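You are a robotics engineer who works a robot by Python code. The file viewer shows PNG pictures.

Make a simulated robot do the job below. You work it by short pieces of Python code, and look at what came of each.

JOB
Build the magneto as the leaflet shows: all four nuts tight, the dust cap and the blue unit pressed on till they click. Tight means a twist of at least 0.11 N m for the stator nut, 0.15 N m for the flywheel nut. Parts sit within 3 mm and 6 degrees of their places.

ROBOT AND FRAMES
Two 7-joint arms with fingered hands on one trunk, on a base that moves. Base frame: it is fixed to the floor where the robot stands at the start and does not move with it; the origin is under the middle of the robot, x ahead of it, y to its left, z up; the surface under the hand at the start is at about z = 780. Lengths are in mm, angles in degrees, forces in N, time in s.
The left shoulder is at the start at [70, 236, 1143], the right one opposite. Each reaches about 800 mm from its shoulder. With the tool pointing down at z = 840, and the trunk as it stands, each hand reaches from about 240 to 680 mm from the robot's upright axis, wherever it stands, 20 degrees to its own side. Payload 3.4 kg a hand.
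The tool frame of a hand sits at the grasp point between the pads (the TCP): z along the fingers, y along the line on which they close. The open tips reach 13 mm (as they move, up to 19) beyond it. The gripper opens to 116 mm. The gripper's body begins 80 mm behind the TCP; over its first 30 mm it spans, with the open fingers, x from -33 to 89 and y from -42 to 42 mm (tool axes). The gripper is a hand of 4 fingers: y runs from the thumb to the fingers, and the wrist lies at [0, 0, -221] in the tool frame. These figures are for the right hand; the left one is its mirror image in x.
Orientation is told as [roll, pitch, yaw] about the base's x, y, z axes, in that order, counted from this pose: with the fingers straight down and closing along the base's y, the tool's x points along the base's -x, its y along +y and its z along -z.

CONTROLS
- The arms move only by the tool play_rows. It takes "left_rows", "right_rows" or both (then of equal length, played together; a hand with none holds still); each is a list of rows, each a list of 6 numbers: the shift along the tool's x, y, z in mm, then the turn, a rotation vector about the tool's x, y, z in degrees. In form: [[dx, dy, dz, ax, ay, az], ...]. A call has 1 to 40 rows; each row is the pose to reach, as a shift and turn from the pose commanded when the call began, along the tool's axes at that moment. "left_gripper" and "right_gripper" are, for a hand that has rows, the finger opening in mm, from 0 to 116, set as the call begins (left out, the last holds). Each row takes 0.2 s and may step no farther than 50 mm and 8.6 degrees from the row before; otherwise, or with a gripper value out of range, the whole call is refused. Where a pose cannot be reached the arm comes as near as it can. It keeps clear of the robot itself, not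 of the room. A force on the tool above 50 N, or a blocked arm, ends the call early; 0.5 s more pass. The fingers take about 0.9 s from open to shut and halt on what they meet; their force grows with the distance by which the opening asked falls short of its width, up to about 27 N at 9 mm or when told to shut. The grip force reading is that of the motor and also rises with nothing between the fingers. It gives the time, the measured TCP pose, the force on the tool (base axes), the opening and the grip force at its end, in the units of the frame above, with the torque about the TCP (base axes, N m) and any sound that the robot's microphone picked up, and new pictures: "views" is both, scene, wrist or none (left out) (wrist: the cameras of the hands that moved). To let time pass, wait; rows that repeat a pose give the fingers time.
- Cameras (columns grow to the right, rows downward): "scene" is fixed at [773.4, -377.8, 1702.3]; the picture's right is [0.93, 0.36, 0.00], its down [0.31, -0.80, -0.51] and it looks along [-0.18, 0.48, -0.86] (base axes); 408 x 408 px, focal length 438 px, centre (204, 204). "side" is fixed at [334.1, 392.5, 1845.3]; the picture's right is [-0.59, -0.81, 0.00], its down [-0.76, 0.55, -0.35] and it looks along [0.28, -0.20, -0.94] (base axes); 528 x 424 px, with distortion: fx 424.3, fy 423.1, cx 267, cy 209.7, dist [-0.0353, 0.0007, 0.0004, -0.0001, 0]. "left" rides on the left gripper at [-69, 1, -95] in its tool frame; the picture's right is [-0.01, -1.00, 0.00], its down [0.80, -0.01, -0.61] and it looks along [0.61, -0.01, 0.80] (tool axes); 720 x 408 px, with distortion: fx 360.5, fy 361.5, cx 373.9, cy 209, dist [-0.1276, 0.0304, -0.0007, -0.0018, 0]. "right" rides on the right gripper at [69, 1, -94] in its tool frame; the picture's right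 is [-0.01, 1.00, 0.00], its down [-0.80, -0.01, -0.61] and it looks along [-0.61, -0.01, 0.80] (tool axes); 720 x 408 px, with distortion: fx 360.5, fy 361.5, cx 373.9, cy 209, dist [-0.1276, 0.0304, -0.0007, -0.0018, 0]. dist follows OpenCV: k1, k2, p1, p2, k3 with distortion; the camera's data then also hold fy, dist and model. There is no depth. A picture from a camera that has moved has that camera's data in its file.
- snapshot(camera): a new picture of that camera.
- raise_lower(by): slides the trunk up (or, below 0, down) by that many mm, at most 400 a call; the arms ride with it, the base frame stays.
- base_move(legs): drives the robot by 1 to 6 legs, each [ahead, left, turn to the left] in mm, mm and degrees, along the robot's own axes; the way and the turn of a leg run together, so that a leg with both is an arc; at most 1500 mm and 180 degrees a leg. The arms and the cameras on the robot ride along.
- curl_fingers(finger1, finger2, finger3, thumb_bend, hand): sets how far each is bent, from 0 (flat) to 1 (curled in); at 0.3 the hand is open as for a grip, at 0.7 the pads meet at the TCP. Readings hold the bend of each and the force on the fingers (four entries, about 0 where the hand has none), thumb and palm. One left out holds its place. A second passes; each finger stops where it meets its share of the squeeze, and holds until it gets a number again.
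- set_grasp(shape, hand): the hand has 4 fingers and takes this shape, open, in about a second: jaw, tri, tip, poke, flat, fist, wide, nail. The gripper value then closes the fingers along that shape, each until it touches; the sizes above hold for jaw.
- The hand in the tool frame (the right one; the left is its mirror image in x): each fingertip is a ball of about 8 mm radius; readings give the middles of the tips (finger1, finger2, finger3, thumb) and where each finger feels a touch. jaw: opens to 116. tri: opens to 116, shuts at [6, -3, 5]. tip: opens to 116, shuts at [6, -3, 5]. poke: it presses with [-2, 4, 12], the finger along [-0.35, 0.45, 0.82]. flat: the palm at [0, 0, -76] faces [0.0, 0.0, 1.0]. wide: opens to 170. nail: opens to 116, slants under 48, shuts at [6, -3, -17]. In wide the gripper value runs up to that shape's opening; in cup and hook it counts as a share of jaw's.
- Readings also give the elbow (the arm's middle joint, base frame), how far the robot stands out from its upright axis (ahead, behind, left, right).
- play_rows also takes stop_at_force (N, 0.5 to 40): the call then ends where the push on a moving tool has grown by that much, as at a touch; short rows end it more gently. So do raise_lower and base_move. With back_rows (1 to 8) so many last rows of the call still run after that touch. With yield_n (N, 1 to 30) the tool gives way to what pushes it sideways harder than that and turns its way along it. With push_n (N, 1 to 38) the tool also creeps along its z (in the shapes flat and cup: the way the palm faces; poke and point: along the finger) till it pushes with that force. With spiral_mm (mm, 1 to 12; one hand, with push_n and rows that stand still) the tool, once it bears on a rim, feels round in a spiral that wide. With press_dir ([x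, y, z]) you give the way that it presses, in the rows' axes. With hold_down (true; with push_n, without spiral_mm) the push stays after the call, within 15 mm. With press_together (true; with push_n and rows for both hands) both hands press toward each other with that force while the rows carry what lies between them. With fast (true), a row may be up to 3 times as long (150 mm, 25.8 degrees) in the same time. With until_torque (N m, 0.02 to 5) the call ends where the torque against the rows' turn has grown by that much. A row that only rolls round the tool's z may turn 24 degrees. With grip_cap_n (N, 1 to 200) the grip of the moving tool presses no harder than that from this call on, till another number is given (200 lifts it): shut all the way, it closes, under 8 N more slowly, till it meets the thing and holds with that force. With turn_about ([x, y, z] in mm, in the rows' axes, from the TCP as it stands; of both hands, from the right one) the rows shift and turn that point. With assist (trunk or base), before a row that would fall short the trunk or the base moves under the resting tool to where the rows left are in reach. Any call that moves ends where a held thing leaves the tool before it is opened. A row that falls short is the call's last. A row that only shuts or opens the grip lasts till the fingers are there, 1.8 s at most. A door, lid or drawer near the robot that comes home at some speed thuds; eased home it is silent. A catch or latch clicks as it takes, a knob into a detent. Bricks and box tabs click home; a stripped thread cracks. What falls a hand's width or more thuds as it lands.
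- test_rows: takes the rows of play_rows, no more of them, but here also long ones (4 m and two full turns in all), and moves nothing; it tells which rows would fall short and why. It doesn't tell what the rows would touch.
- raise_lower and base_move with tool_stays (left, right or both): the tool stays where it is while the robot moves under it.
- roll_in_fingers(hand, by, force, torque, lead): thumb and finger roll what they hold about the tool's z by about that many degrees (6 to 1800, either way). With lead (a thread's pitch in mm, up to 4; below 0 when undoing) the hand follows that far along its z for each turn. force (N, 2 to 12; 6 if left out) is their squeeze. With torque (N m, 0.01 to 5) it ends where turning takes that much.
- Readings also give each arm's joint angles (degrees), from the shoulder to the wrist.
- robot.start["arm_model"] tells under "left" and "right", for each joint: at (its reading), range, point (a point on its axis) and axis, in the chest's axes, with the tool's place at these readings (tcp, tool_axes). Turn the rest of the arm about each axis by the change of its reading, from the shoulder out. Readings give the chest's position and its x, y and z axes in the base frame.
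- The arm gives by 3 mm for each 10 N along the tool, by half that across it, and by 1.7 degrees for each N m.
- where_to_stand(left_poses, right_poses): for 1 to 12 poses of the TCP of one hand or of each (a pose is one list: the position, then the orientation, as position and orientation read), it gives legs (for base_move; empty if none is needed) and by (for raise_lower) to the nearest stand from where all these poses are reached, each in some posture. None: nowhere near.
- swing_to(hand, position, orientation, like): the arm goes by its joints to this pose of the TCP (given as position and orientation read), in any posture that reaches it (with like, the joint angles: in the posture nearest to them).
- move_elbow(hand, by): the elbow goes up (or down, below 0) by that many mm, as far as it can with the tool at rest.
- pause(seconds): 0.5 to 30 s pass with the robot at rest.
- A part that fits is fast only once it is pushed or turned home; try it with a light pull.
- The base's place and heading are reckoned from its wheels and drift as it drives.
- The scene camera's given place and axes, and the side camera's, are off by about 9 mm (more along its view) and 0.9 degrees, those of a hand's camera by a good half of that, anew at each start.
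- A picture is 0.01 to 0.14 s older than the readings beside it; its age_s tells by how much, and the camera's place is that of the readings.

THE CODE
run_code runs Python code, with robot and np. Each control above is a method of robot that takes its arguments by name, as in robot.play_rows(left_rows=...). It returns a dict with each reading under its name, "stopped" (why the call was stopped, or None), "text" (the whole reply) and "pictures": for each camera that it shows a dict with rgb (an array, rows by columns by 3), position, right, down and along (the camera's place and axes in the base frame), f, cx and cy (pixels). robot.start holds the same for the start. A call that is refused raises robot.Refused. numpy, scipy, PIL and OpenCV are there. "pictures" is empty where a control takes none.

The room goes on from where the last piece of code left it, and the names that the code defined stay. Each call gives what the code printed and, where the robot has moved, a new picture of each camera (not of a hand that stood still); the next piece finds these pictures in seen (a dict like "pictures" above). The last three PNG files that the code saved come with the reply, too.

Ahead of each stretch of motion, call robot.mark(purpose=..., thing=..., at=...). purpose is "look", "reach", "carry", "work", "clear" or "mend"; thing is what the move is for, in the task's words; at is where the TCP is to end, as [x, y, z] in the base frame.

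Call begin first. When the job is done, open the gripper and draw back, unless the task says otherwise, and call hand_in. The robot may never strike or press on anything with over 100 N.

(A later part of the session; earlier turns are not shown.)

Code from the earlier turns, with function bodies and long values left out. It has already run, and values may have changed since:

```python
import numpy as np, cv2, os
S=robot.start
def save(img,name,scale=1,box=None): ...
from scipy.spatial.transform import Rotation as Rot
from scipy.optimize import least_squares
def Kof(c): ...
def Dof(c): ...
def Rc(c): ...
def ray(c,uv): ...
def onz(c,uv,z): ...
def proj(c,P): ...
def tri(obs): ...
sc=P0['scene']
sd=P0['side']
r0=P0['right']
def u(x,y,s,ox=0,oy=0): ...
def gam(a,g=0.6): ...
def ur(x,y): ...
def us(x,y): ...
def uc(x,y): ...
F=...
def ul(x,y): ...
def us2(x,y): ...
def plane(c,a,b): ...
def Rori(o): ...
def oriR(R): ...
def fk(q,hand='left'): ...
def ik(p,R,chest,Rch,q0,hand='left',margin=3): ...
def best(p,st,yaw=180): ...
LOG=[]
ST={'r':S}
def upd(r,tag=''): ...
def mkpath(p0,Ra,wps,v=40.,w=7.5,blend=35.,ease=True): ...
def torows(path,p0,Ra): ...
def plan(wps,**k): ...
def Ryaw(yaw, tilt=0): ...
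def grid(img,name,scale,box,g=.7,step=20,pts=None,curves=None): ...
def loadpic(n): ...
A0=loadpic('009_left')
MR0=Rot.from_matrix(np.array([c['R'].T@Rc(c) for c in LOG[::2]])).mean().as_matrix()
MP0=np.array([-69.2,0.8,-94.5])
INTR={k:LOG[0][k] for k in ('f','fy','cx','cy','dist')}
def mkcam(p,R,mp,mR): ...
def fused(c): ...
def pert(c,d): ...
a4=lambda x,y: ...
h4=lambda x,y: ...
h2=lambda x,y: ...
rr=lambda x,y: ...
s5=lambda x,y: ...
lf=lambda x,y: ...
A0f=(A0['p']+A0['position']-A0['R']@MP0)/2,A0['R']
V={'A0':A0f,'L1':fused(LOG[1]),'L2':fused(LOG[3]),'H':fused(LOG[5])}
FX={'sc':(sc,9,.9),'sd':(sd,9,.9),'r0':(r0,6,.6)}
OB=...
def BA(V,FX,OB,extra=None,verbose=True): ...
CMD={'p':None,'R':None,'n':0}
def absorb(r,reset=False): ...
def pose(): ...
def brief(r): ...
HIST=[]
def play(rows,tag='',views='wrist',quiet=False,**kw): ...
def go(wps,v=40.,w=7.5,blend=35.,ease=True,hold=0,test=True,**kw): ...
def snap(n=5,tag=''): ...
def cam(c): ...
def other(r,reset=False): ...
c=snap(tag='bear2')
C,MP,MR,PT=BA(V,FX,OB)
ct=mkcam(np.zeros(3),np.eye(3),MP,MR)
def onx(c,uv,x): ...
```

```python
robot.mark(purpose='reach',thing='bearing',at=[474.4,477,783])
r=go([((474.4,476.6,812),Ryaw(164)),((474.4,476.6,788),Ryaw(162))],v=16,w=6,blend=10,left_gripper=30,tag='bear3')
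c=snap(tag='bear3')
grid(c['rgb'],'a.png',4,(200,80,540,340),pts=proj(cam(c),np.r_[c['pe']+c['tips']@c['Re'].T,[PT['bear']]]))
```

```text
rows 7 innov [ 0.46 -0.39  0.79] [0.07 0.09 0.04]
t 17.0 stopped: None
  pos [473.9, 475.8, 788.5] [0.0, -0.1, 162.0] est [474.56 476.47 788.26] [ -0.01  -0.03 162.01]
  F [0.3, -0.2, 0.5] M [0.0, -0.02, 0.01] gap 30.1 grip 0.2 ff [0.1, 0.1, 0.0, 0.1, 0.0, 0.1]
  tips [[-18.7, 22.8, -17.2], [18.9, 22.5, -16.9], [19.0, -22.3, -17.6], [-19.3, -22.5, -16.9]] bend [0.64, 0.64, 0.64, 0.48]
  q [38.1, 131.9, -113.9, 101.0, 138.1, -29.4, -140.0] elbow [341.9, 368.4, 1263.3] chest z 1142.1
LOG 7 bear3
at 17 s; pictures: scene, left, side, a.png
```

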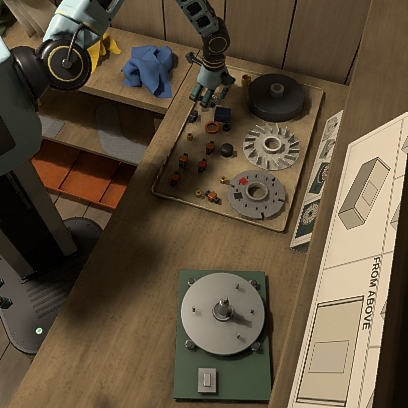

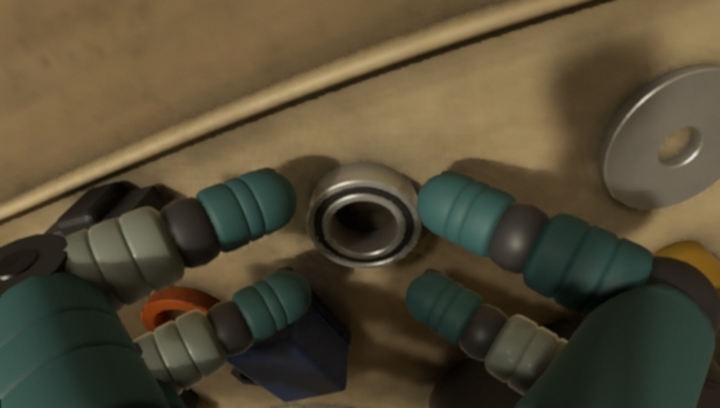

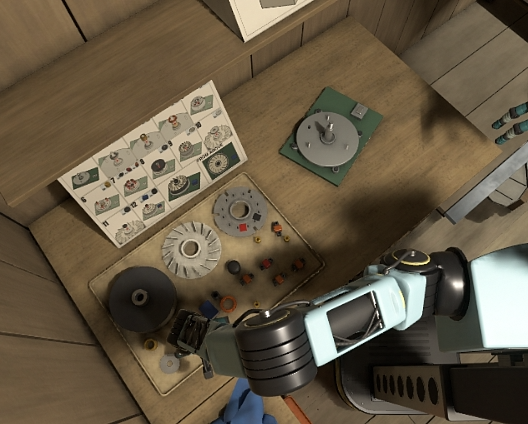

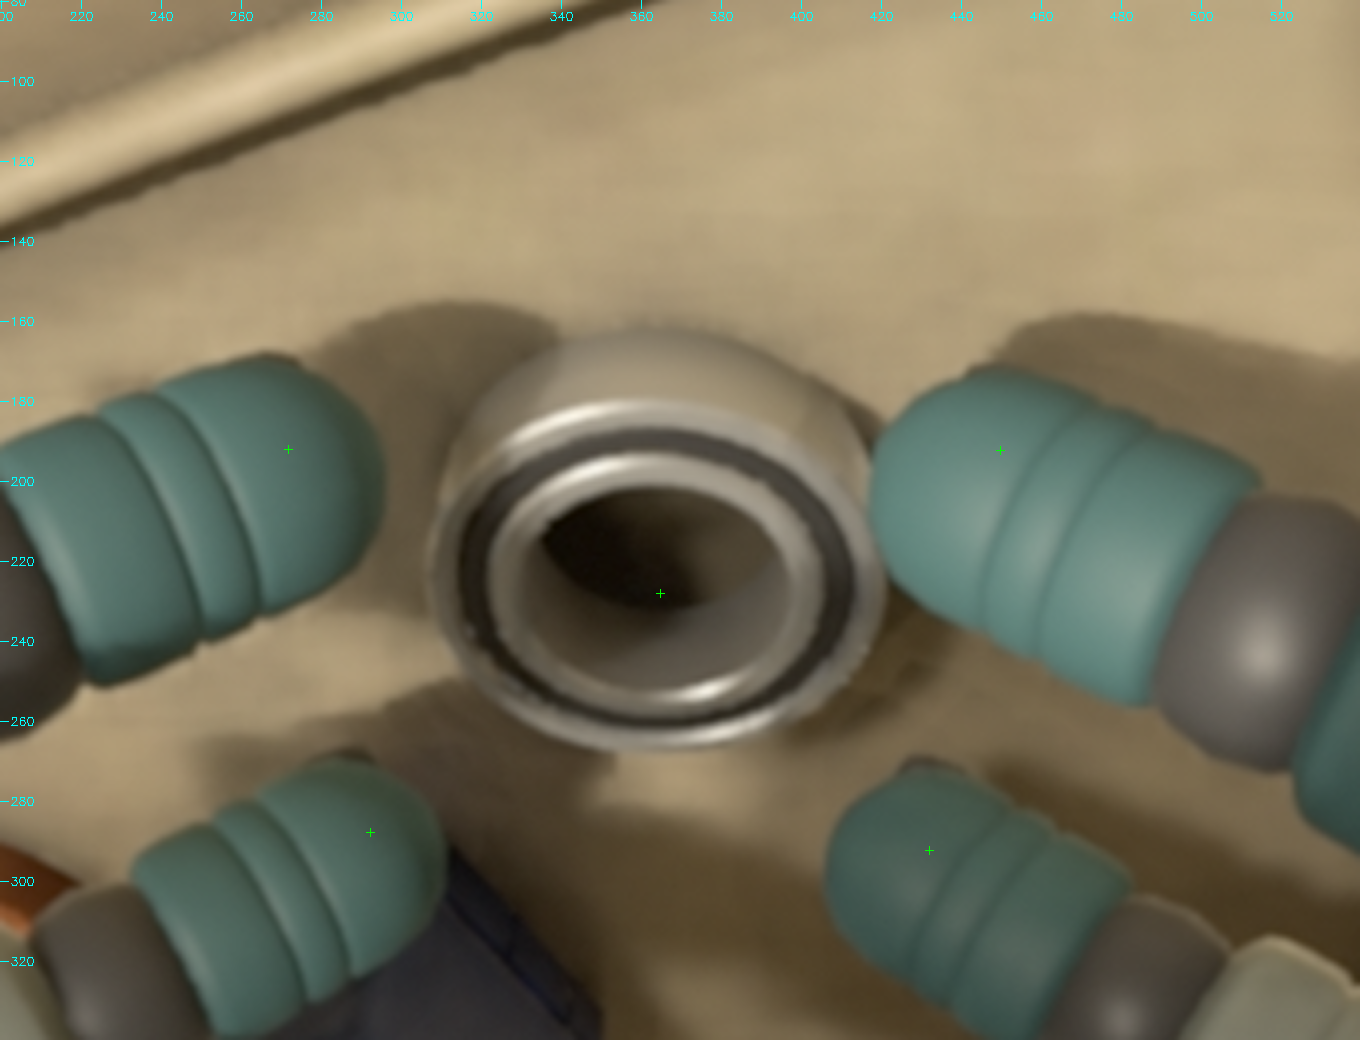

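```python
V['B3']=(c['pe'],c['Re'])
b4=lambda x,y:u(x,y,4,200,80)
OB['bear']['B3']=b4(657,585)
OB['wash']['B3']=(679.5,146)
TIPS=[((-19,22.6,-17.1),[(300,362),(345,392),(375,435),(386,480),(378,530),(355,570)]),
((-19,-22.5,-17.1),[(965,378),(920,395),(885,440),(871,490),(878,540),(905,585)]),
((19,22.6,-17.1),[(385,772),(420,800),(442,840),(446,875),(435,920),(405,955)]),
((19,-22.5,-17.1),[(895,775),(855,805),(830,845),(827,885),(840,920),(870,950)])]
cI=dict(INTR,position=np.zeros(3),right=np.array([1.,0,0]),down=np.array([0,1.,0]),along=np.array([0,0,1.]))
TR=[(np.array(t,float),np.array([ray(cI,b4(*p))[1] for p in ps])) for t,ps in TIPS]
def tipres(mp,mR,P):
    out=[]
    for t,ds in TR:
        d=ds@mR.T; v=t-mp; out.append((np.linalg.norm(np.cross(d,v),axis=1)-8)/.5)
    return np.concatenate(out)
C,MP,MR,PT=BA(V,FX,OB,extra=tipres)
print(tipres(MP,MR,None)*.5)
ct=mkcam(np.zeros(3),np.eye(3),MP,MR)
print('bearing in tool',Rc(ct)@(Rc(C['B3']).T@(PT['bear']-C['B3']['position']))+MP)
```

```text
mount [-71.39  -4.53 -87.79] [-0.41 -0.48 -0.54] +- [0.56 0.33 0.55 0.17 0.16 0.13]
A0 [ 0.31 -0.17 -0.    0.   -0.06  0.01]
L1 [-0.17  0.04 -0.64 -0.09  0.04  0.05]
L2 [-0.42 -0.14  0.33 -0.04  0.01 -0.06]
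H [ 0.3   0.04  0.12  0.07 -0.15  0.05]
B2 [-0.38  0.09 -0.19 -0.05  0.06 -0.1 ]
B3 [ 0.28  0.08  0.25  0.01 -0.   -0.01]
sc [ 8.5   7.45 -2.14  0.49  0.03  0.35]
sd [ 2.4  -5.49  7.43  0.27 -0.04 -0.34]
r0 [-1.16  2.01  2.42 -0.19  0.14 -0.13]
nut1 [467.23 330.19 798.38] {}
nut2 [599.27 230.74 799.25] {}
nut3 [557.23 169.04 798.81] {}
bk- [448.92 385.01 801.04] {}
bk+ [450.47 411.57 799.98] {}
bnut [545.07 399.54 796.61] {'A0': (np.float64(-0.9), np.float64(-0.1))}
fan [681.45 381.59 801.19] {}
c2+ [482.39 262.76 801.13] {}
c2- [483.81 235.19 801.18] {}
c1- [486.24 173.75 801.31] {}
c1+ [485.36 201.3  800.78] {}
red- [535.47 237.47 801.34] {}
red+ [534.   265.03 801.43] {}
c3- [532.68 298.35 802.8 ] {}
stator [689.32 221.24 807.27] {}
fly [639.55 546.37 836.98] {}
bear [474.6  477.94 793.33] {}
wash [478.62 576.29 785.98] {}
seal [509.61 385.76 790.3 ] {}
leafBL [798.1  534.6  785.53] {}
leafBR [807.73 113.36 787.25] {}
g1 [ 922.69  284.5  1017.22] {}
g2 [806.38 362.69 791.51] {}
g3 [806.15 443.1  788.66] {}
above [827.19 194.77 826.06] {'sc': (np.float64(2.0), np.float64(-0.2))}
shaft top [716.53 -93.86 897.42] {'sd': (np.float64(-0.1), np.float64(-2.2))}
studA(front) top [ 659.42 -115.29  840.87] {}
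studB(left) top [727.13 -35.66 837.7 ] {}
studC(right) top [ 762.71 -132.55  838.05] {}
pin [772.69 -73.63 824.69] {}
c1 [594.99 -34.89 794.17] {}
c2 [771.15  30.96 794.51] {}
c3 [ 858.52 -213.88  799.9 ] {}
c4 [ 686.36 -279.73  797.02] {}
sock [ 733.27 -228.51  816.41] {}
bl1 [503.72 442.36 807.01] {}
bl2 [539.21 449.74 811.01] {}
bl3 [500.55 443.96 784.76] {}
[-0.39 -0.58 -0.57 -0.44 -0.29 -0.06 -0.78 -0.48 -0.54 -0.41 -0.27 -0.09  0.25 -0.18 -0.37 -0.43 -0.29 -0.22  0.71  0.15 -0.01 -0.33 -0.77 -1.31]
bearing in tool [-0.65 -1.25 -4.82]
at 17 s; pictures: none, as the robot has not moved
```

```python
r=play([[-.6,-1.2,0,0,0,0]]*8,push_n=3,tag='touch',views='none')
if abs(r['left_ft_force'][2])>1.5:
    r=play([[0,0,0,0,0,0]]*4,push_n=3,left_gripper=0,grip_cap_n=10,tag='shut')
c=snap(tag='bear4')
grid(c['rgb'],'a.png',4,(200,80,540,340))
```

```text
rows 8 innov [ 0.64 -0.2  -6.76] [ 0.01  0.07 -0.01]
t 18.9 stopped: None
  pos [475.0, 477.6, 781.5] [0.0, -0.1, 162.0] est [475.  477.6 781.5] [  0.   -0.1 162. ]
  F [0.1, -0.7, 0.2] M [-0.01, 0.03, -0.03] gap 30.1 grip 0.0 ff [0.0, 0.1, 0.0, 0.1, 0.0, 0.1]
  tips [[-18.7, 22.8, -17.2], [18.9, 22.5, -16.9], [19.0, -22.3, -17.6], [-19.3, -22.5, -16.9]] bend [0.64, 0.64, 0.64, 0.48]
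  q [39.1, 130.7, -115.1, 100.0, 138.0, -28.8, -140.2] elbow [344.3, 375.4, 1260.5] chest z 1142.1
  * left_mean force [-0.01, 0.04, 0.04]
  * right_mean force [0.0, -0.09, 0.01]
LOG 8 bear4
at 19 s; pictures: scene, left, side, a.png
```

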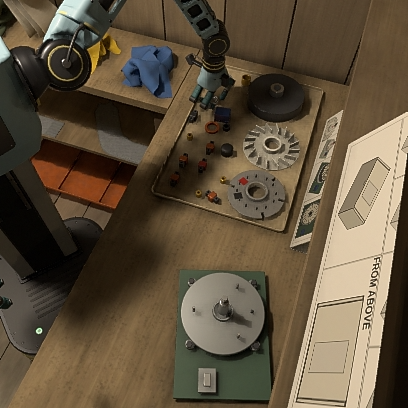

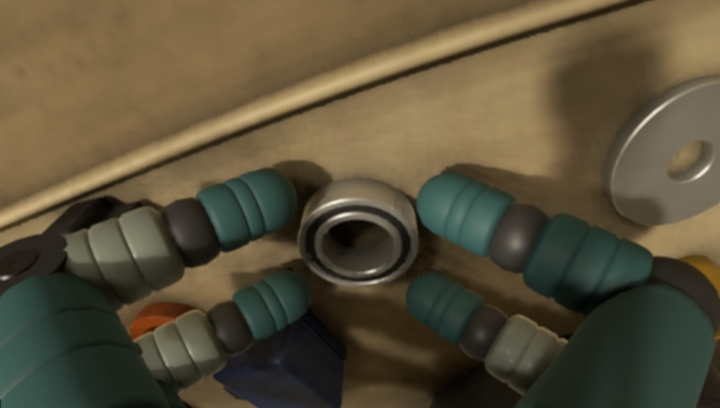

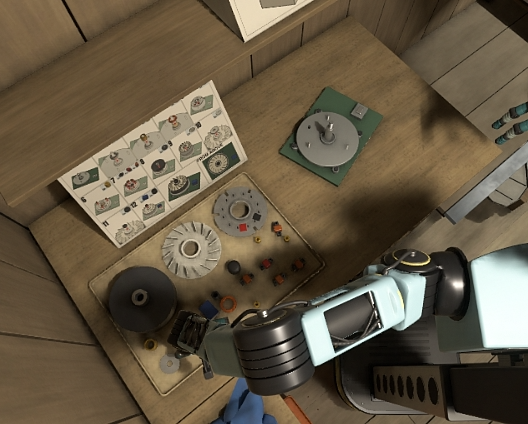

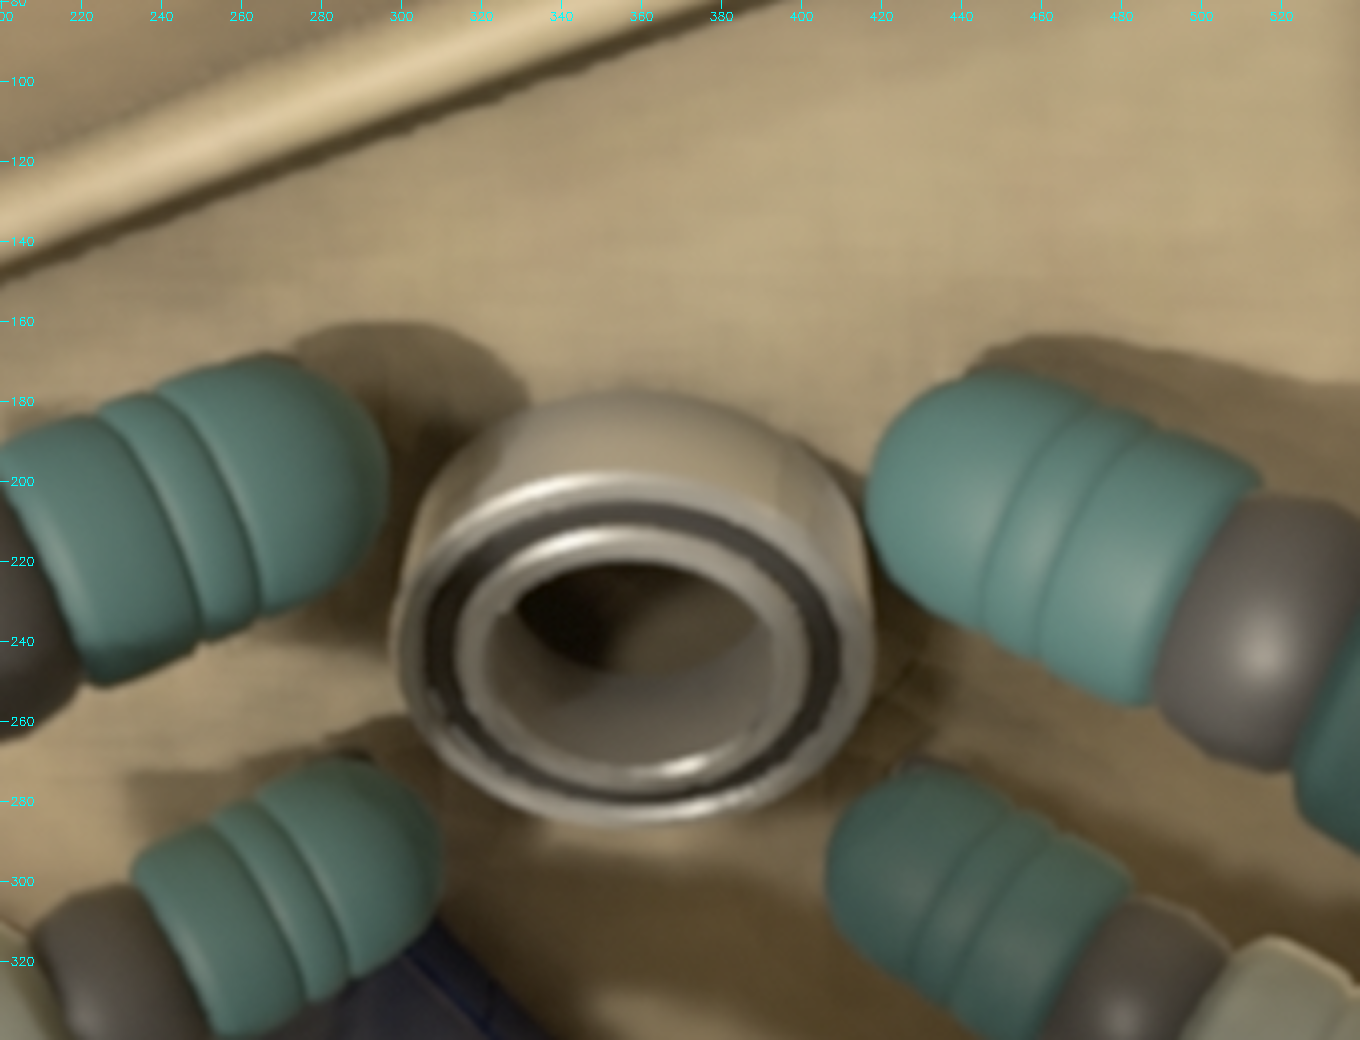

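```python
r=play([[0,0,z,0,0,0] for z in (1.5,3,4,4.5,4.5,4.5,4.5)],push_n=3,tag='touch',views='none')
if abs(r['left_ft_force'][2])>1.5:
    r=play([[0,0,0,0,0,0]]*4,push_n=3,left_gripper=0,grip_cap_n=10,tag='shut')
c=snap(tag='bear5')
grid(c['rgb'],'a.png',4,(200,80,540,340))
```

```text
rows 7 innov [-0.39  1.1  -1.4 ] [ 0.1  -0.03 -0.  ]
t 20.5 stopped: None
  pos [474.6, 478.7, 775.6] [-0.1, -0.1, 162.0] est [474.6 478.7 775.6] [ -0.1  -0.1 162. ]
  F [0.0, 0.3, 3.3] M [-0.07, -0.02, -0.01] gap 30.3 grip 0.1 ff [0.7, 0.9, 0.9, 0.0, 0.4, 0.0]
  tips [[-18.5, 22.9, -17.6], [19.3, 22.2, -17.9], [19.1, -23.3, -17.3], [-18.3, -22.4, -18.2]] bend [0.64, 0.64, 0.64, 0.48]
  q [39.8, 129.8, -116.0, 99.4, 137.9, -28.2, -140.1] elbow [347.0, 372.6, 1254.2] chest z 1142.1
  * left_mean force [-0.2, -0.13, 4.85]
  * left_touch [[-17.8, 20.5, -8.1], [19.5, 21.0, -8.2], [18.7, -21.3, -8.1], [-17.3, -20.9, -7.6]]
  * right_mean force [-0.15, -0.29, 0.22]
rows 4 innov [ 0.2  -1.02 -0.42] [-0.04  0.03  0.03]
t 21.8 stopped: None
  pos [474.3, 477.6, 775.3] [0.0, -0.1, 162.0] est [474.8  477.68 775.18] [ -0.05  -0.12 162.03]
  F [-0.2, -0.2, 1.5] M [-0.02, -0.01, -0.02] gap 13.0 grip 10.4 ff [7.0, 7.0, 8.3, 0.0, 6.3, 0.1]
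  tips [[-19.1, 13.2, -19.4], [18.6, 13.8, -19.1], [18.6, -14.3, -18.9], [-18.3, -12.7, -19.3]] bend [0.72, 0.72, 0.72, 0.48]
  q [39.8, 129.6, -116.1, 99.3, 137.9, -28.2, -140.0] elbow [345.3, 375.4, 1255.0] chest z 1142.1
  * left_mean force [0.07, 0.15, 2.02]
  * left_touch [[-14.6, 9.4, -17.6], [14.5, 10.1, -17.9], [15.3, -10.3, -16.7], [-14.7, -8.7, -17.5]]
  * right_mean force [0.08, 0.0, 0.0]
LOG 9 bear5
at 22 s; pictures: scene, left, side, a.png
```

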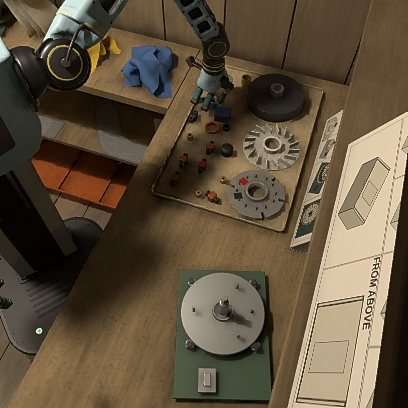

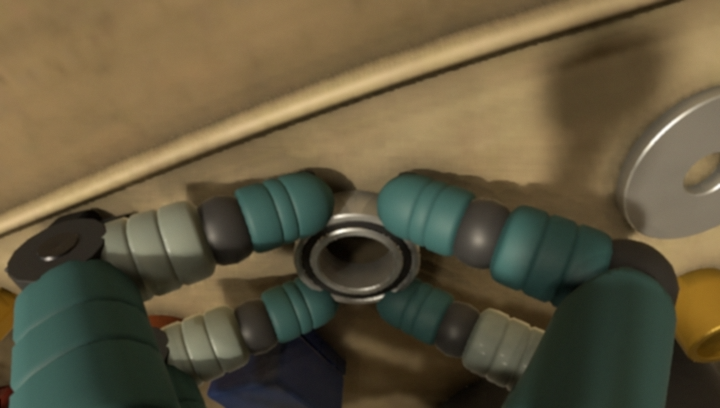

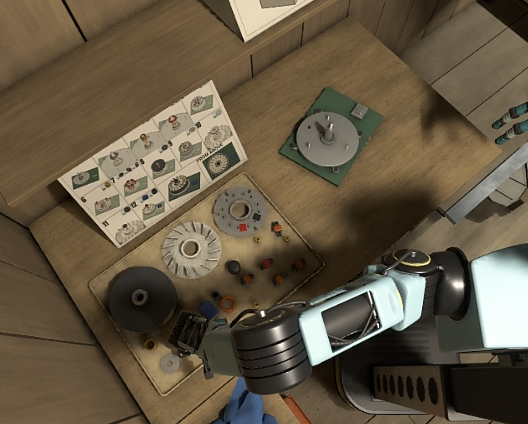

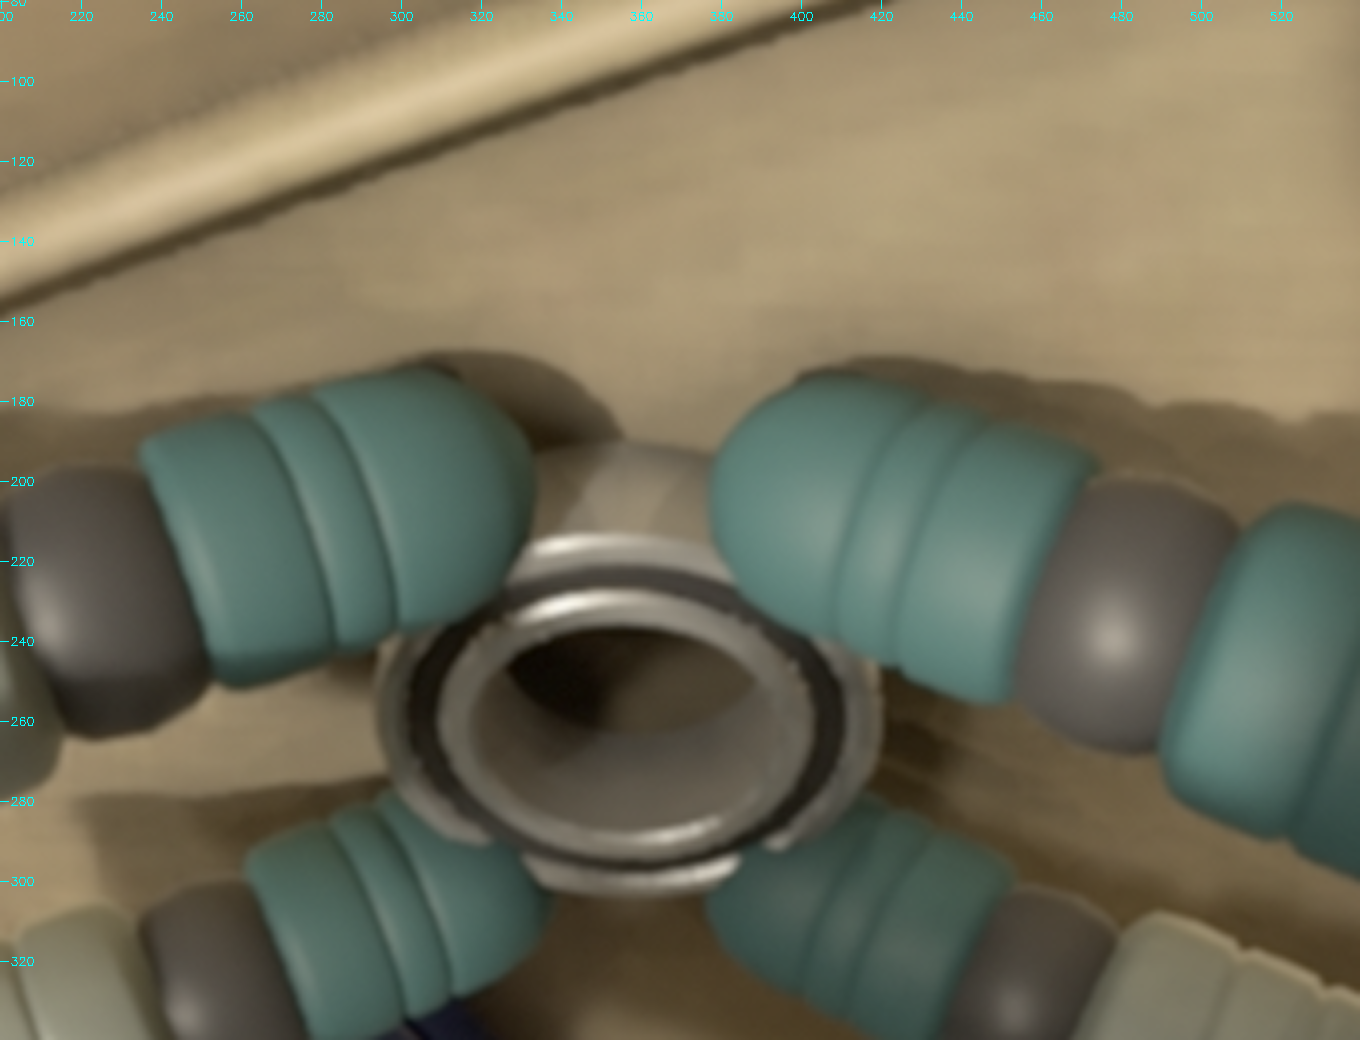

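```python
FLOOR=783.6
def carry(wps,lift=(4,11,20),**kw):
    """slow straight lift, then a flowing path, in one call"""
    p0,Ra=pose(); pre=[(p0+[0,0,h],Ra) for h in lift]
    k={a:kw.pop(a) for a in ('v','w','blend') if a in kw}
    path=pre+mkpath(pre[-1][0] if pre else p0,Ra,wps,**k)
    rows=torows(path,p0,Ra)
    t=robot.test_rows(left_rows=rows)['text']
    if 'every row is in reach' not in t:
        print('TEST:',t)
        if not kw.pop('force',False): raise RuntimeError('not reachable')
    kw.pop('force',None)
    return play(rows,**kw)
robot.mark(purpose='carry',thing='bearing',at=[716,-94,945])
r=carry([((480,470,850),Ryaw(162)),((640,120,945),Ryaw(175)),((716,-94,945),Ryaw(180))],blend=60,tag='bear6')
c=snap(tag='bear6')
grid(c['rgb'],'a.png',3,(150,0,600,340),pts=proj(cam(c),[PT[k] for k in F]))
```

```text
rows 22 innov [ 0.01 -0.05 -0.57] [ 0.03  0.11 -0.21]
t 27.4 stopped: None
  pos [716.1, -94.3, 944.8] [-0.1, -0.1, 179.8] est [716.01 -94.02 944.72] [ -0.02  -0.05 179.9 ]
  F [0.0, -0.2, -0.2] M [0.02, 0.03, 0.0] gap 12.5 grip 10.2 ff [6.9, 7.6, 7.6, 0.1, 7.4, 0.0]
  tips [[-19.1, 13.2, -19.4], [18.2, 12.9, -19.0], [19.2, -14.0, -19.3], [-18.3, -12.7, -19.3]] bend [0.73, 0.72, 0.72, 0.48]
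  q [-50.8, 141.4, 33.2, 83.6, 125.5, -67.8, -31.1] elbow [544.6, 141.7, 1268.4] chest z 1142.8
  * left_touch [[-15.3, 9.2, -18.8], [15.7, 9.3, -19.1], [14.8, -10.6, -18.8], [-14.7, -8.8, -19.4]]
LOG 10 bear6
at 27 s; pictures: scene, left, side, a.png
```

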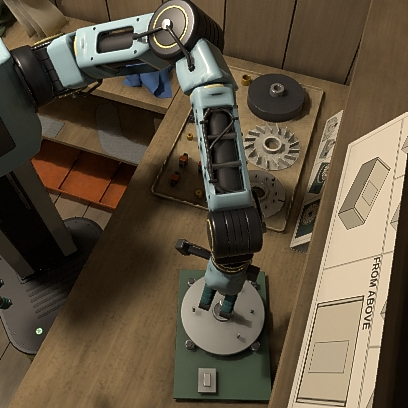

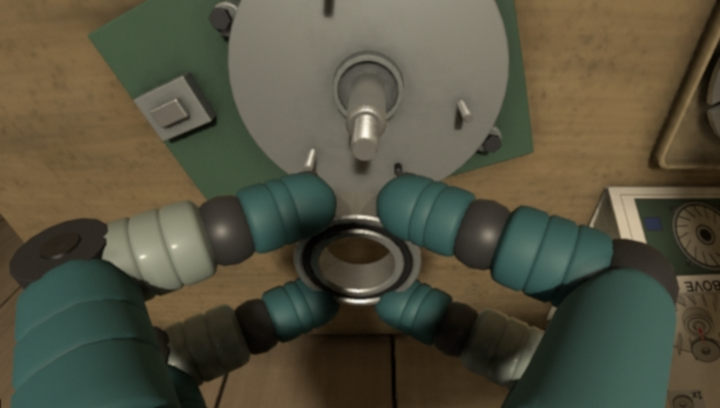

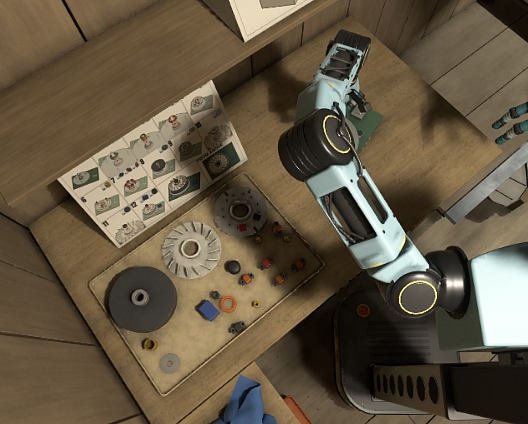

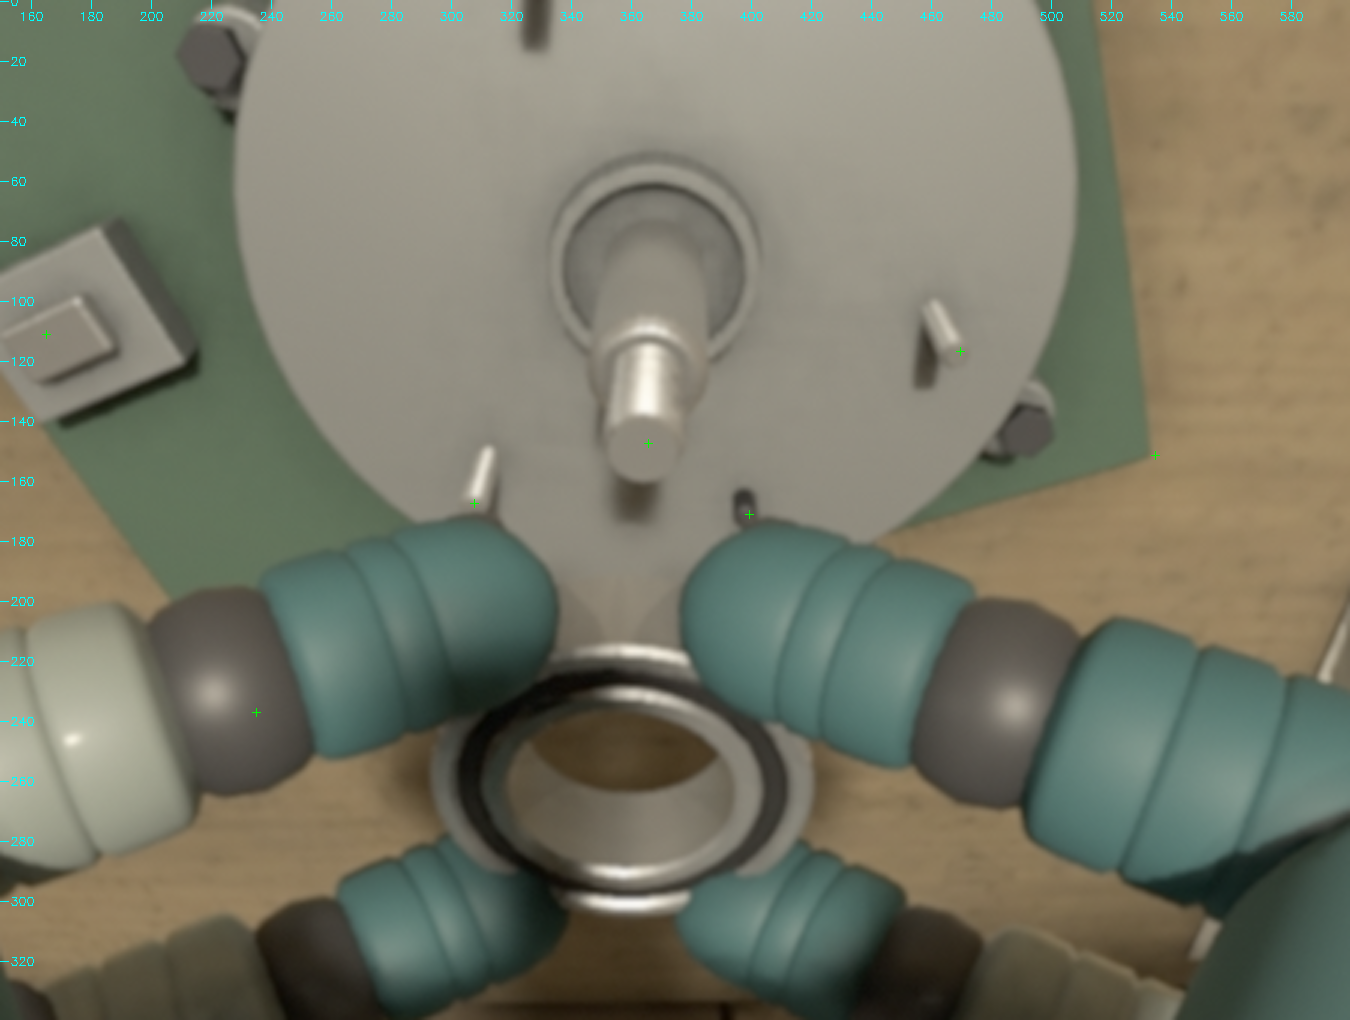

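```python
from scipy.ndimage import map_coordinates, gaussian_filter
def circ(cx,cy,z,r,ang,ax=0,ay=0):
    a=np.radians(ang); x=r*np.cos(a);y=r*np.sin(a); return np.c_[cx+x,cy+y,z+ax*x+ay*y]
def angs(*rngs,step=4): return np.concatenate([np.arange(a,b+1e-6,step) for a,b in rngs])
def edges(img,uv,uv2,pol,w,chan=None):
    """uv: curve points, uv2: the same moved a little outward. pol +1: brighter outward, -1: darker, 0: any colour change"""
    n=uv2-uv; n/=np.linalg.norm(n,axis=1)[:,None]
    return n
def findedge(img,uv,n,pol,w,chan):
    s=np.arange(-w-1,w+1.01,.25); P=uv[:,None,:]+s[None,:,None]*n[:,None,:]
    pr=np.stack([map_coordinates(img[...,k],[P[...,1],P[...,0]],order=1,mode='nearest') for k in range(3)],-1)
    d=pr[:,8:]-pr[:,:-8]; s=s[4:-4]
    g=np.linalg.norm(d,axis=2) if pol==0 else pol*(d@np.asarray(chan if chan is not None else (.58,.58,.58)))
    from scipy.ndimage import gaussian_filter1d
    g=gaussian_filter1d(g,1.5,axis=1); i=g.argmax(1); ok=(i>0)&(i<len(s)-1)&(uv[:,0]>3)&(uv[:,0]<img.shape[1]-4)&(uv[:,1]>3)&(uv[:,1]<img.shape[0]-4)
    i=np.clip(i,1,len(s)-2); k=np.arange(len(i)); a,b,c_=g[k,i-1],g[k,i],g[k,i+1]
    off=s[i]+.25*.5*(a-c_)/np.minimum(a-2*b+c_,-1e-9); ok&=b>max(2.5,.25*np.median(b))
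    return uv+off[:,None]*n,ok
def efit(model,x0,imgs,ws=(5,3,2,2),prior=None,verbose=True):
    """model(x)-> list of (image key, uv points, uv points moved outward, polarity, channel)"""
    x=np.array(x0,float); imgs={k:gaussian_filter(np.asarray(v,np.float32),(.5,.5,0)) for k,v in imgs.items()}
    for w in ws:
        E=[]
        for key,uv,uo,pol,ch in model(x):
            if len(uv)>2:
                t=np.gradient(uv,axis=0); L=np.linalg.norm(t,axis=1); bad=L>2.5*np.median(L)
                n=np.c_[t[:,1],-t[:,0]]/L[:,None]; o=uo-uv; o/=np.linalg.norm(o,axis=1)[:,None]; n*=np.sign((n*o).sum(1))[:,None]; n[bad]=o[bad]
            e,ok=findedge(imgs[key],uv,n,pol,w,ch); E.append((e,n,ok))
        def f(x):
            r=[(((m[1]-e)*n).sum(1))[ok] for m,(e,n,ok) in zip(model(x),E)]
            if prior: r.append(prior(x))
            return np.concatenate(r)
        r=least_squares(f,x,loss='cauchy',f_scale=.6); x=r.x
    if verbose: print('fit',x,'| rms',[ (int(ok.sum()),round(float(np.sqrt(np.median((((m[1]-e)*n).sum(1))[ok]**2))),2)) for m,(e,n,ok) in zip(model(x),E) if ok.any()])
    return x,[m[1] for m in model(x)]
def cc(key,cm,cx,cy,z,r,ang,pol=0,ch=None,ax=0,ay=0):
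    return (key,proj(cm,circ(cx,cy,z,r,ang,ax,ay)),proj(cm,circ(cx,cy,z,r+.3,ang,ax,ay)),pol,ch)
def seg(key,cm,a,b,out,pol=0,ch=None,n=12,m=.15):
    t=np.linspace(m,1-m,n)[:,None]; P=np.asarray(a)*(1-t)+np.asarray(b)*t
    return (key,proj(cm,P),proj(cm,P+.3*np.asarray(out)),pol,ch)
f3=lambda x,y:u(x,y,3,150,0)
V['B6']=(c['pe'],c['Re'])
OB['shaft top']['B6']=f3(642,447); OB['shaft top'].pop('sd')
OB['studB(left) top']['B6']=f3(954,355); OB['studC(right) top']['B6']=f3(474,503); OB['pin']['B6']=f3(744,514); OB['c2']['B6']=f3(1149,457); OB['sock']['B6']=f3(60,341); OB['c4']['B6']=(88.5,36.5)
OB['leafBR']['B6']=(608.5,187.5); OB['above']['B6']=(707,236)
C,MP,MR,PT=BA(V,FX,OB,extra=tipres)
ct=mkcam(np.zeros(3),np.eye(3),MP,MR)
```

```text
mount [-71.45  -4.5  -88.03] [-0.34 -0.44 -0.52] +- [0.54 0.28 0.5  0.15 0.12 0.11]
A0 [ 0.34 -0.35  0.05  0.02 -0.06  0.03]
L1 [-0.22  0.07 -0.63 -0.06  0.05  0.02]
L2 [-0.23  0.    0.2  -0.03  0.01 -0.01]
H [ 0.37 -0.01  0.09  0.07 -0.18  0.07]
B2 [-0.31  0.09 -0.3  -0.04  0.05 -0.08]
B3 [ 0.26  0.05  0.23  0.01 -0.   -0.02]
B6 [-0.31  0.17  0.26 -0.03  0.03 -0.03]
sc [12.37  4.56 -3.01  0.62  0.14  0.48]
sd [-0.49 -7.82  5.49  0.38 -0.21 -0.28]
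r0 [ 0.36  0.48  1.81 -0.05  0.3  -0.08]
nut1 [467.28 329.88 798.02] {}
nut2 [599.48 230.85 798.31] {}
nut3 [557.37 169.1  797.7 ] {}
bk- [448.95 384.72 800.58] {}
bk+ [450.47 411.4  799.61] {}
bnut [545.27 399.42 796.18] {'A0': (np.float64(-1.0), np.float64(-0.0))}
fan [681.72 381.58 800.76] {}
c2+ [482.51 262.39 800.79] {}
c2- [483.99 234.74 800.93] {}
c1- [486.43 173.27 801.03] {}
c1+ [485.54 200.84 800.5 ] {}
red- [535.66 237.11 800.95] {}
red+ [534.18 264.7  801.05] {}
c3- [532.85 298.02 802.47] {}
stator [689.76 221.43 806.32] {}
fly [639.28 546.43 837.04] {}
bear [474.4  477.99 793.5 ] {}
wash [478.24 576.13 786.47] {}
seal [509.6  385.71 790.11] {}
leafBL [798.11 534.85 785.31] {}
leafBR [808.06 113.1  785.79] {}
g1 [ 922.22  284.4  1017.01] {}
g2 [806.14 363.07 791.36] {}
g3 [805.76 443.43 788.66] {}
above [827.55 194.83 825.52] {'sc': (np.float64(1.8), np.float64(-0.3))}
shaft top [718.03 -94.59 895.32] {}
studA(front) top [ 660.58 -115.74  838.53] {}
studB(left) top [728.36 -35.87 835.49] {}
studC(right) top [ 763.93 -132.95  835.34] {}
pin [773.87 -74.21 822.11] {}
c1 [595.88 -35.13 792.11] {}
c2 [772.41  30.96 792.28] {}
c3 [ 860.33 -214.25  796.63] {}
c4 [ 687.76 -280.68  794.51] {}
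sock [ 735.92 -228.7   812.27] {}
bl1 [503.76 442.34 806.78] {}
bl2 [539.3  449.76 810.77] {}
bl3 [500.64 443.93 784.36] {}
at 27 s; pictures: none, as the robot has not moved
```

```python
cm=C['B6']
for p in [(235,180),(1077,180),(562,265),(746,265),(654,185),(550,265),(760,265)]: print(p,onz(cm,f3(*p),820),onz(cm,f3(*p),828))
for p in [(930,303),(489,450),(744,497)]: print('foot',onz(cm,f3(*p),820))
def m(x):
    cx,cy,zp,rp,zh,rh,zs,rs=x
    return [cc(0,cm,cx,cy,zp,rp,angs((30,60),(80,115)),0),cc(0,cm,cx,cy,zp,rp,angs((260,315)),0),
            cc(0,cm,cx,cy,zh,rh,angs((60,300)),1),cc(0,cm,cx,cy,zs,rs,angs((-100,100),step=10),0)]
x,cu=efit(m,[716.5,-94,820,84,828,17,897,5],{0:c['rgb']},prior=lambda x:np.array([(x[6]-PT['shaft top'][2])/.3]))
def mb(x):
    cx,cy,z,r1,r2,r3,ax,ay=x
    return [cc(0,ct,cx,cy,z,r1,angs((0,360),step=6),-1,None,ax,ay),cc(0,ct,cx,cy,z,r2,angs((60,110),(250,300),(-15,15),(165,195),step=6),1,None,ax,ay),cc(0,ct,cx,cy,z,r3,angs((130,230),step=6),1,None,ax,ay)]
xb,cu2=efit(mb,[0,0,-18,12,14,10,0,0],{0:c['rgb']},prior=lambda x:np.array([(x[2]+18)/.05]))
grid(c['rgb'],'a.png',3,(200,0,540,340),curves=cu+cu2)
```

```text
(235, 180) [ 699.87 -176.83  820.  ] [ 697.79 -173.54  828.  ]
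(1077, 180) [697.77 -12.87 820.  ] [695.76 -15.73 828.  ]
(562, 265) [ 717.37 -113.3   820.  ] [ 714.63 -112.39  828.  ]
(746, 265) [716.87 -76.47 820.  ] [714.15 -76.94 828.  ]
(654, 185) [701.36 -94.85 820.  ] [699.22 -94.63 828.  ]
(550, 265) [ 717.39 -115.71  820.  ] [ 714.65 -114.71  828.  ]
(760, 265) [716.81 -73.67 820.  ] [714.09 -74.25 828.  ]
foot [723.77 -38.38 820.  ]
foot [ 759.39 -131.63  820.  ]
foot [770.58 -74.41 820.  ]
fit [719.11 -94.97 810.64  87.34 820.17  18.53 895.32   4.47] | rms [(15, 0.33), (14, 0.21), (61, 0.09), (18, 0.37)]
fit [  0.21   0.19 -18.    12.57  15.03  11.27   0.15   0.02] | rms [(28, 0.38), (18, 0.26), (10, 0.07)]
at 27 s; pictures: a.png
```

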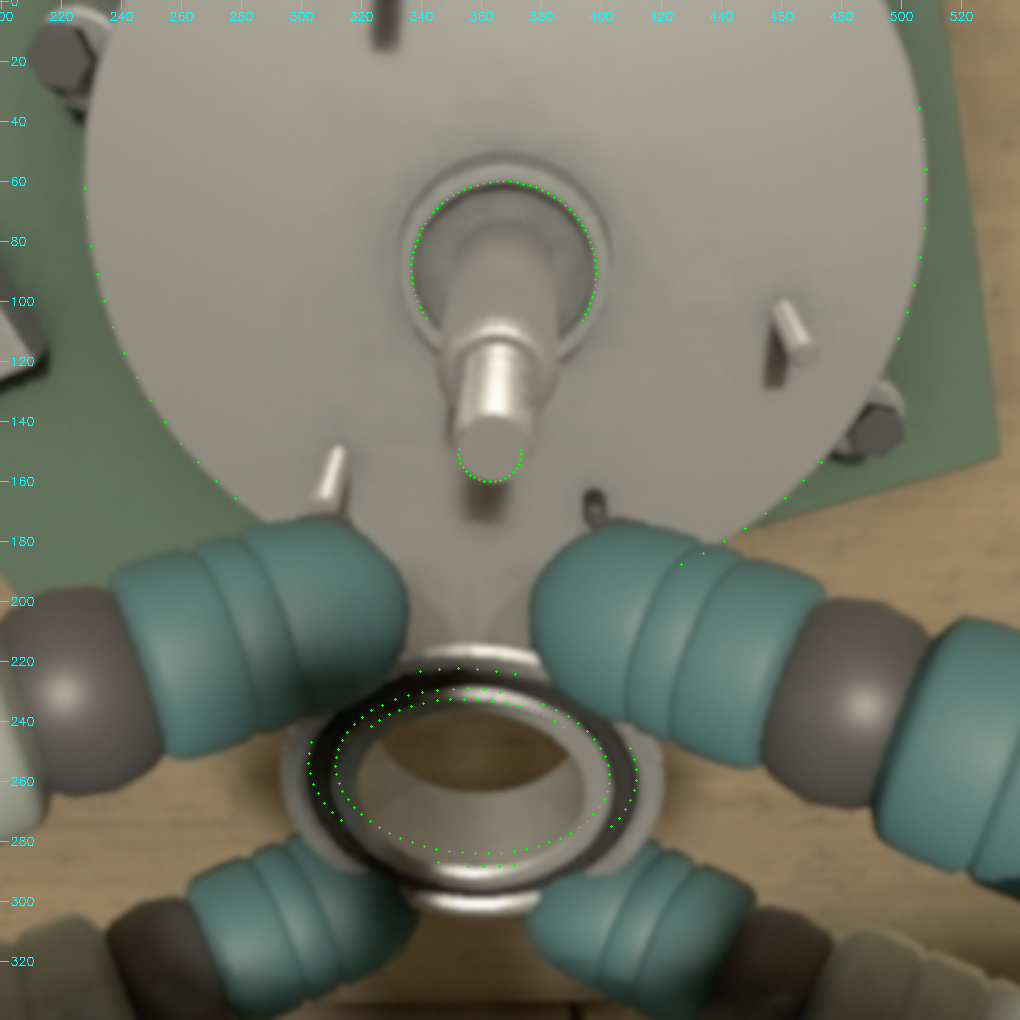

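```python
c3=LOG[7]; cb=C['B3']; pb=PT['bear']
def mb3(x):
    cx,cy,r1,r2,r3,r4=x; z=pb[2]
    return [cc(0,cb,cx,cy,z,r1,angs((0,360),step=6),-1),cc(0,cb,cx,cy,z,r2,angs((0,360),step=6),1),cc(0,cb,cx,cy,z,r3,angs((120,210)),1),cc(0,cb,cx,cy,z,r4,angs((-70,40)),-1)]
x3,_=efit(mb3,[pb[0],pb[1],12.3,14.5,10,17],{0:c3['rgb']},ws=(3,2,2))
def mb(x):
    cx,cy,z,ax,ay=x
    return [cc(0,ct,cx,cy,z,x3[2],angs((0,360),step=6),-1,None,ax,ay),cc(0,ct,cx,cy,z,x3[3],angs((60,110),(250,300),(-15,15),(165,195),step=6),1,None,ax,ay)]
xb,cu2=efit(mb,[0,0,-19.5,0,0],{0:c['rgb']},ws=(3,2,2))
def zfor(cm,uv,x):
    return onx(cm,uv,x)
print('shoulder near edge',zfor(cm,f3(650,317),718-9.5),'shoulder widest',zfor(cm,f3(650,367),718))
print('widths',onz(cm,f3(590,367),872),onz(cm,f3(709,367),872),onz(cm,f3(605,447),895.3),onz(cm,f3(681,447),895.3))
grid(c['rgb'],'a.png',4,(260,60,460,320),curves=cu2)
```

```text
fit [475.06 477.59  12.81  15.12  10.19  16.65] | rms [(55, 0.27), (61, 0.2), (23, 0.15), (11, 0.07)]
fit [  0.59   0.16 -19.57  -0.    -0.  ] | rms [(44, 0.22), (26, 0.24)]
shoulder near edge [708.5  -94.16 869.97] shoulder widest [718.   -94.26 867.66]
widths [ 716.19 -103.72  872.  ] [715.91 -84.71 872.  ] [718.07 -99.89 895.3 ] [717.9  -89.01 895.3 ]
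at 27 s; pictures: a.png
```

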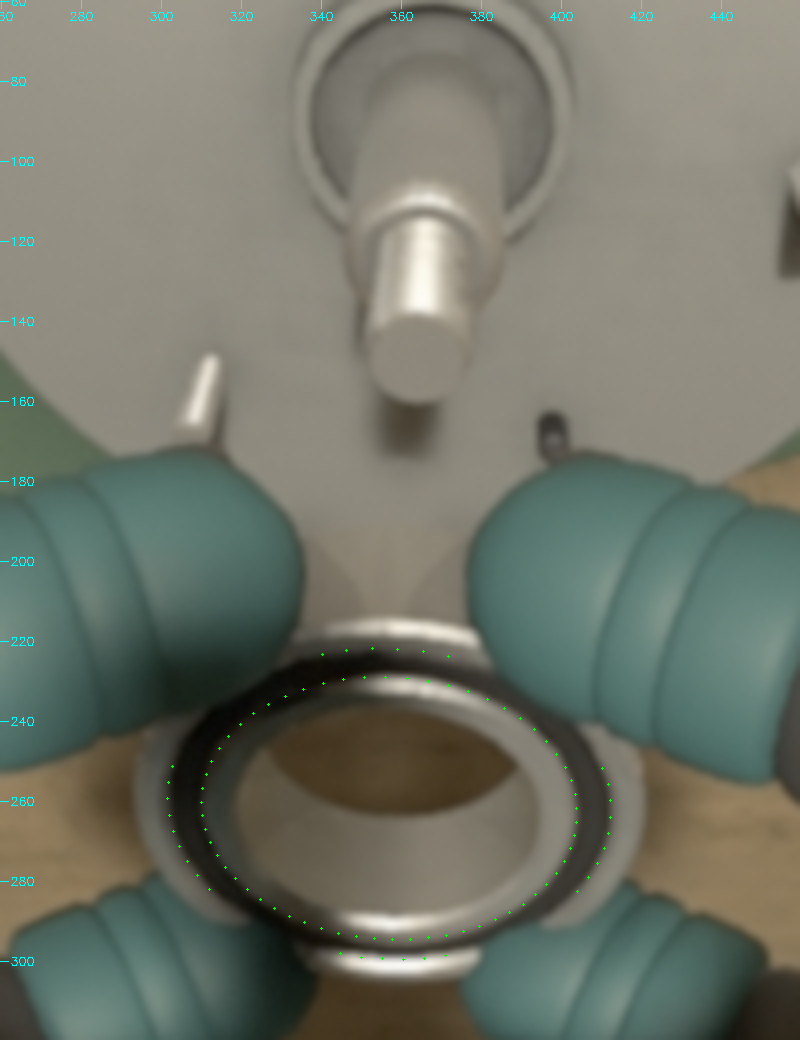

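```python
robot.mark(purpose='carry',thing='bearing',at=[717.4,-94.3,818])
r=go([((717.4,-94.3,925),Ryaw(180)),((717.4,-94.3,866),Ryaw(180))],v=16,blend=10,tag='bear7')
c=snap(tag='bear7')
grid(c['rgb'],'a.png',4,(230,80,490,340),curves=[proj(cam(c),circ(718,-94.5,895.3,5,angs((0,360),step=15)))])
```

```text
rows 7 innov [-0.18  0.46 -1.28] [ 0.05  0.04 -0.13]
t 29.1 stopped: None
  pos [717.0, -94.0, 864.8] [-0.1, -0.1, 179.8] est [717.34 -94.15 865.57] [ -0.02  -0.01 179.96]
  F [0.2, -0.1, -0.6] M [0.03, 0.01, 0.02] gap 12.5 grip 9.5 ff [6.9, 7.8, 7.7, 0.1, 7.4, 0.1]
  tips [[-19.1, 13.2, -19.4], [18.2, 12.9, -19.0], [19.2, -14.0, -19.3], [-18.3, -12.7, -19.3]] bend [0.73, 0.72, 0.72, 0.48]
  q [-60.8, 142.5, 32.5, 81.9, 122.7, -58.8, -30.4] elbow [554.0, 128.2, 1232.4] chest z 1142.8
  * left_touch [[-14.8, 8.5, -18.9], [15.3, 10.2, -19.3], [15.5, -9.6, -19.6], [-14.8, -9.3, -18.9]]
LOG 11 bear7
at 29 s; pictures: scene, left, side, a.png
```

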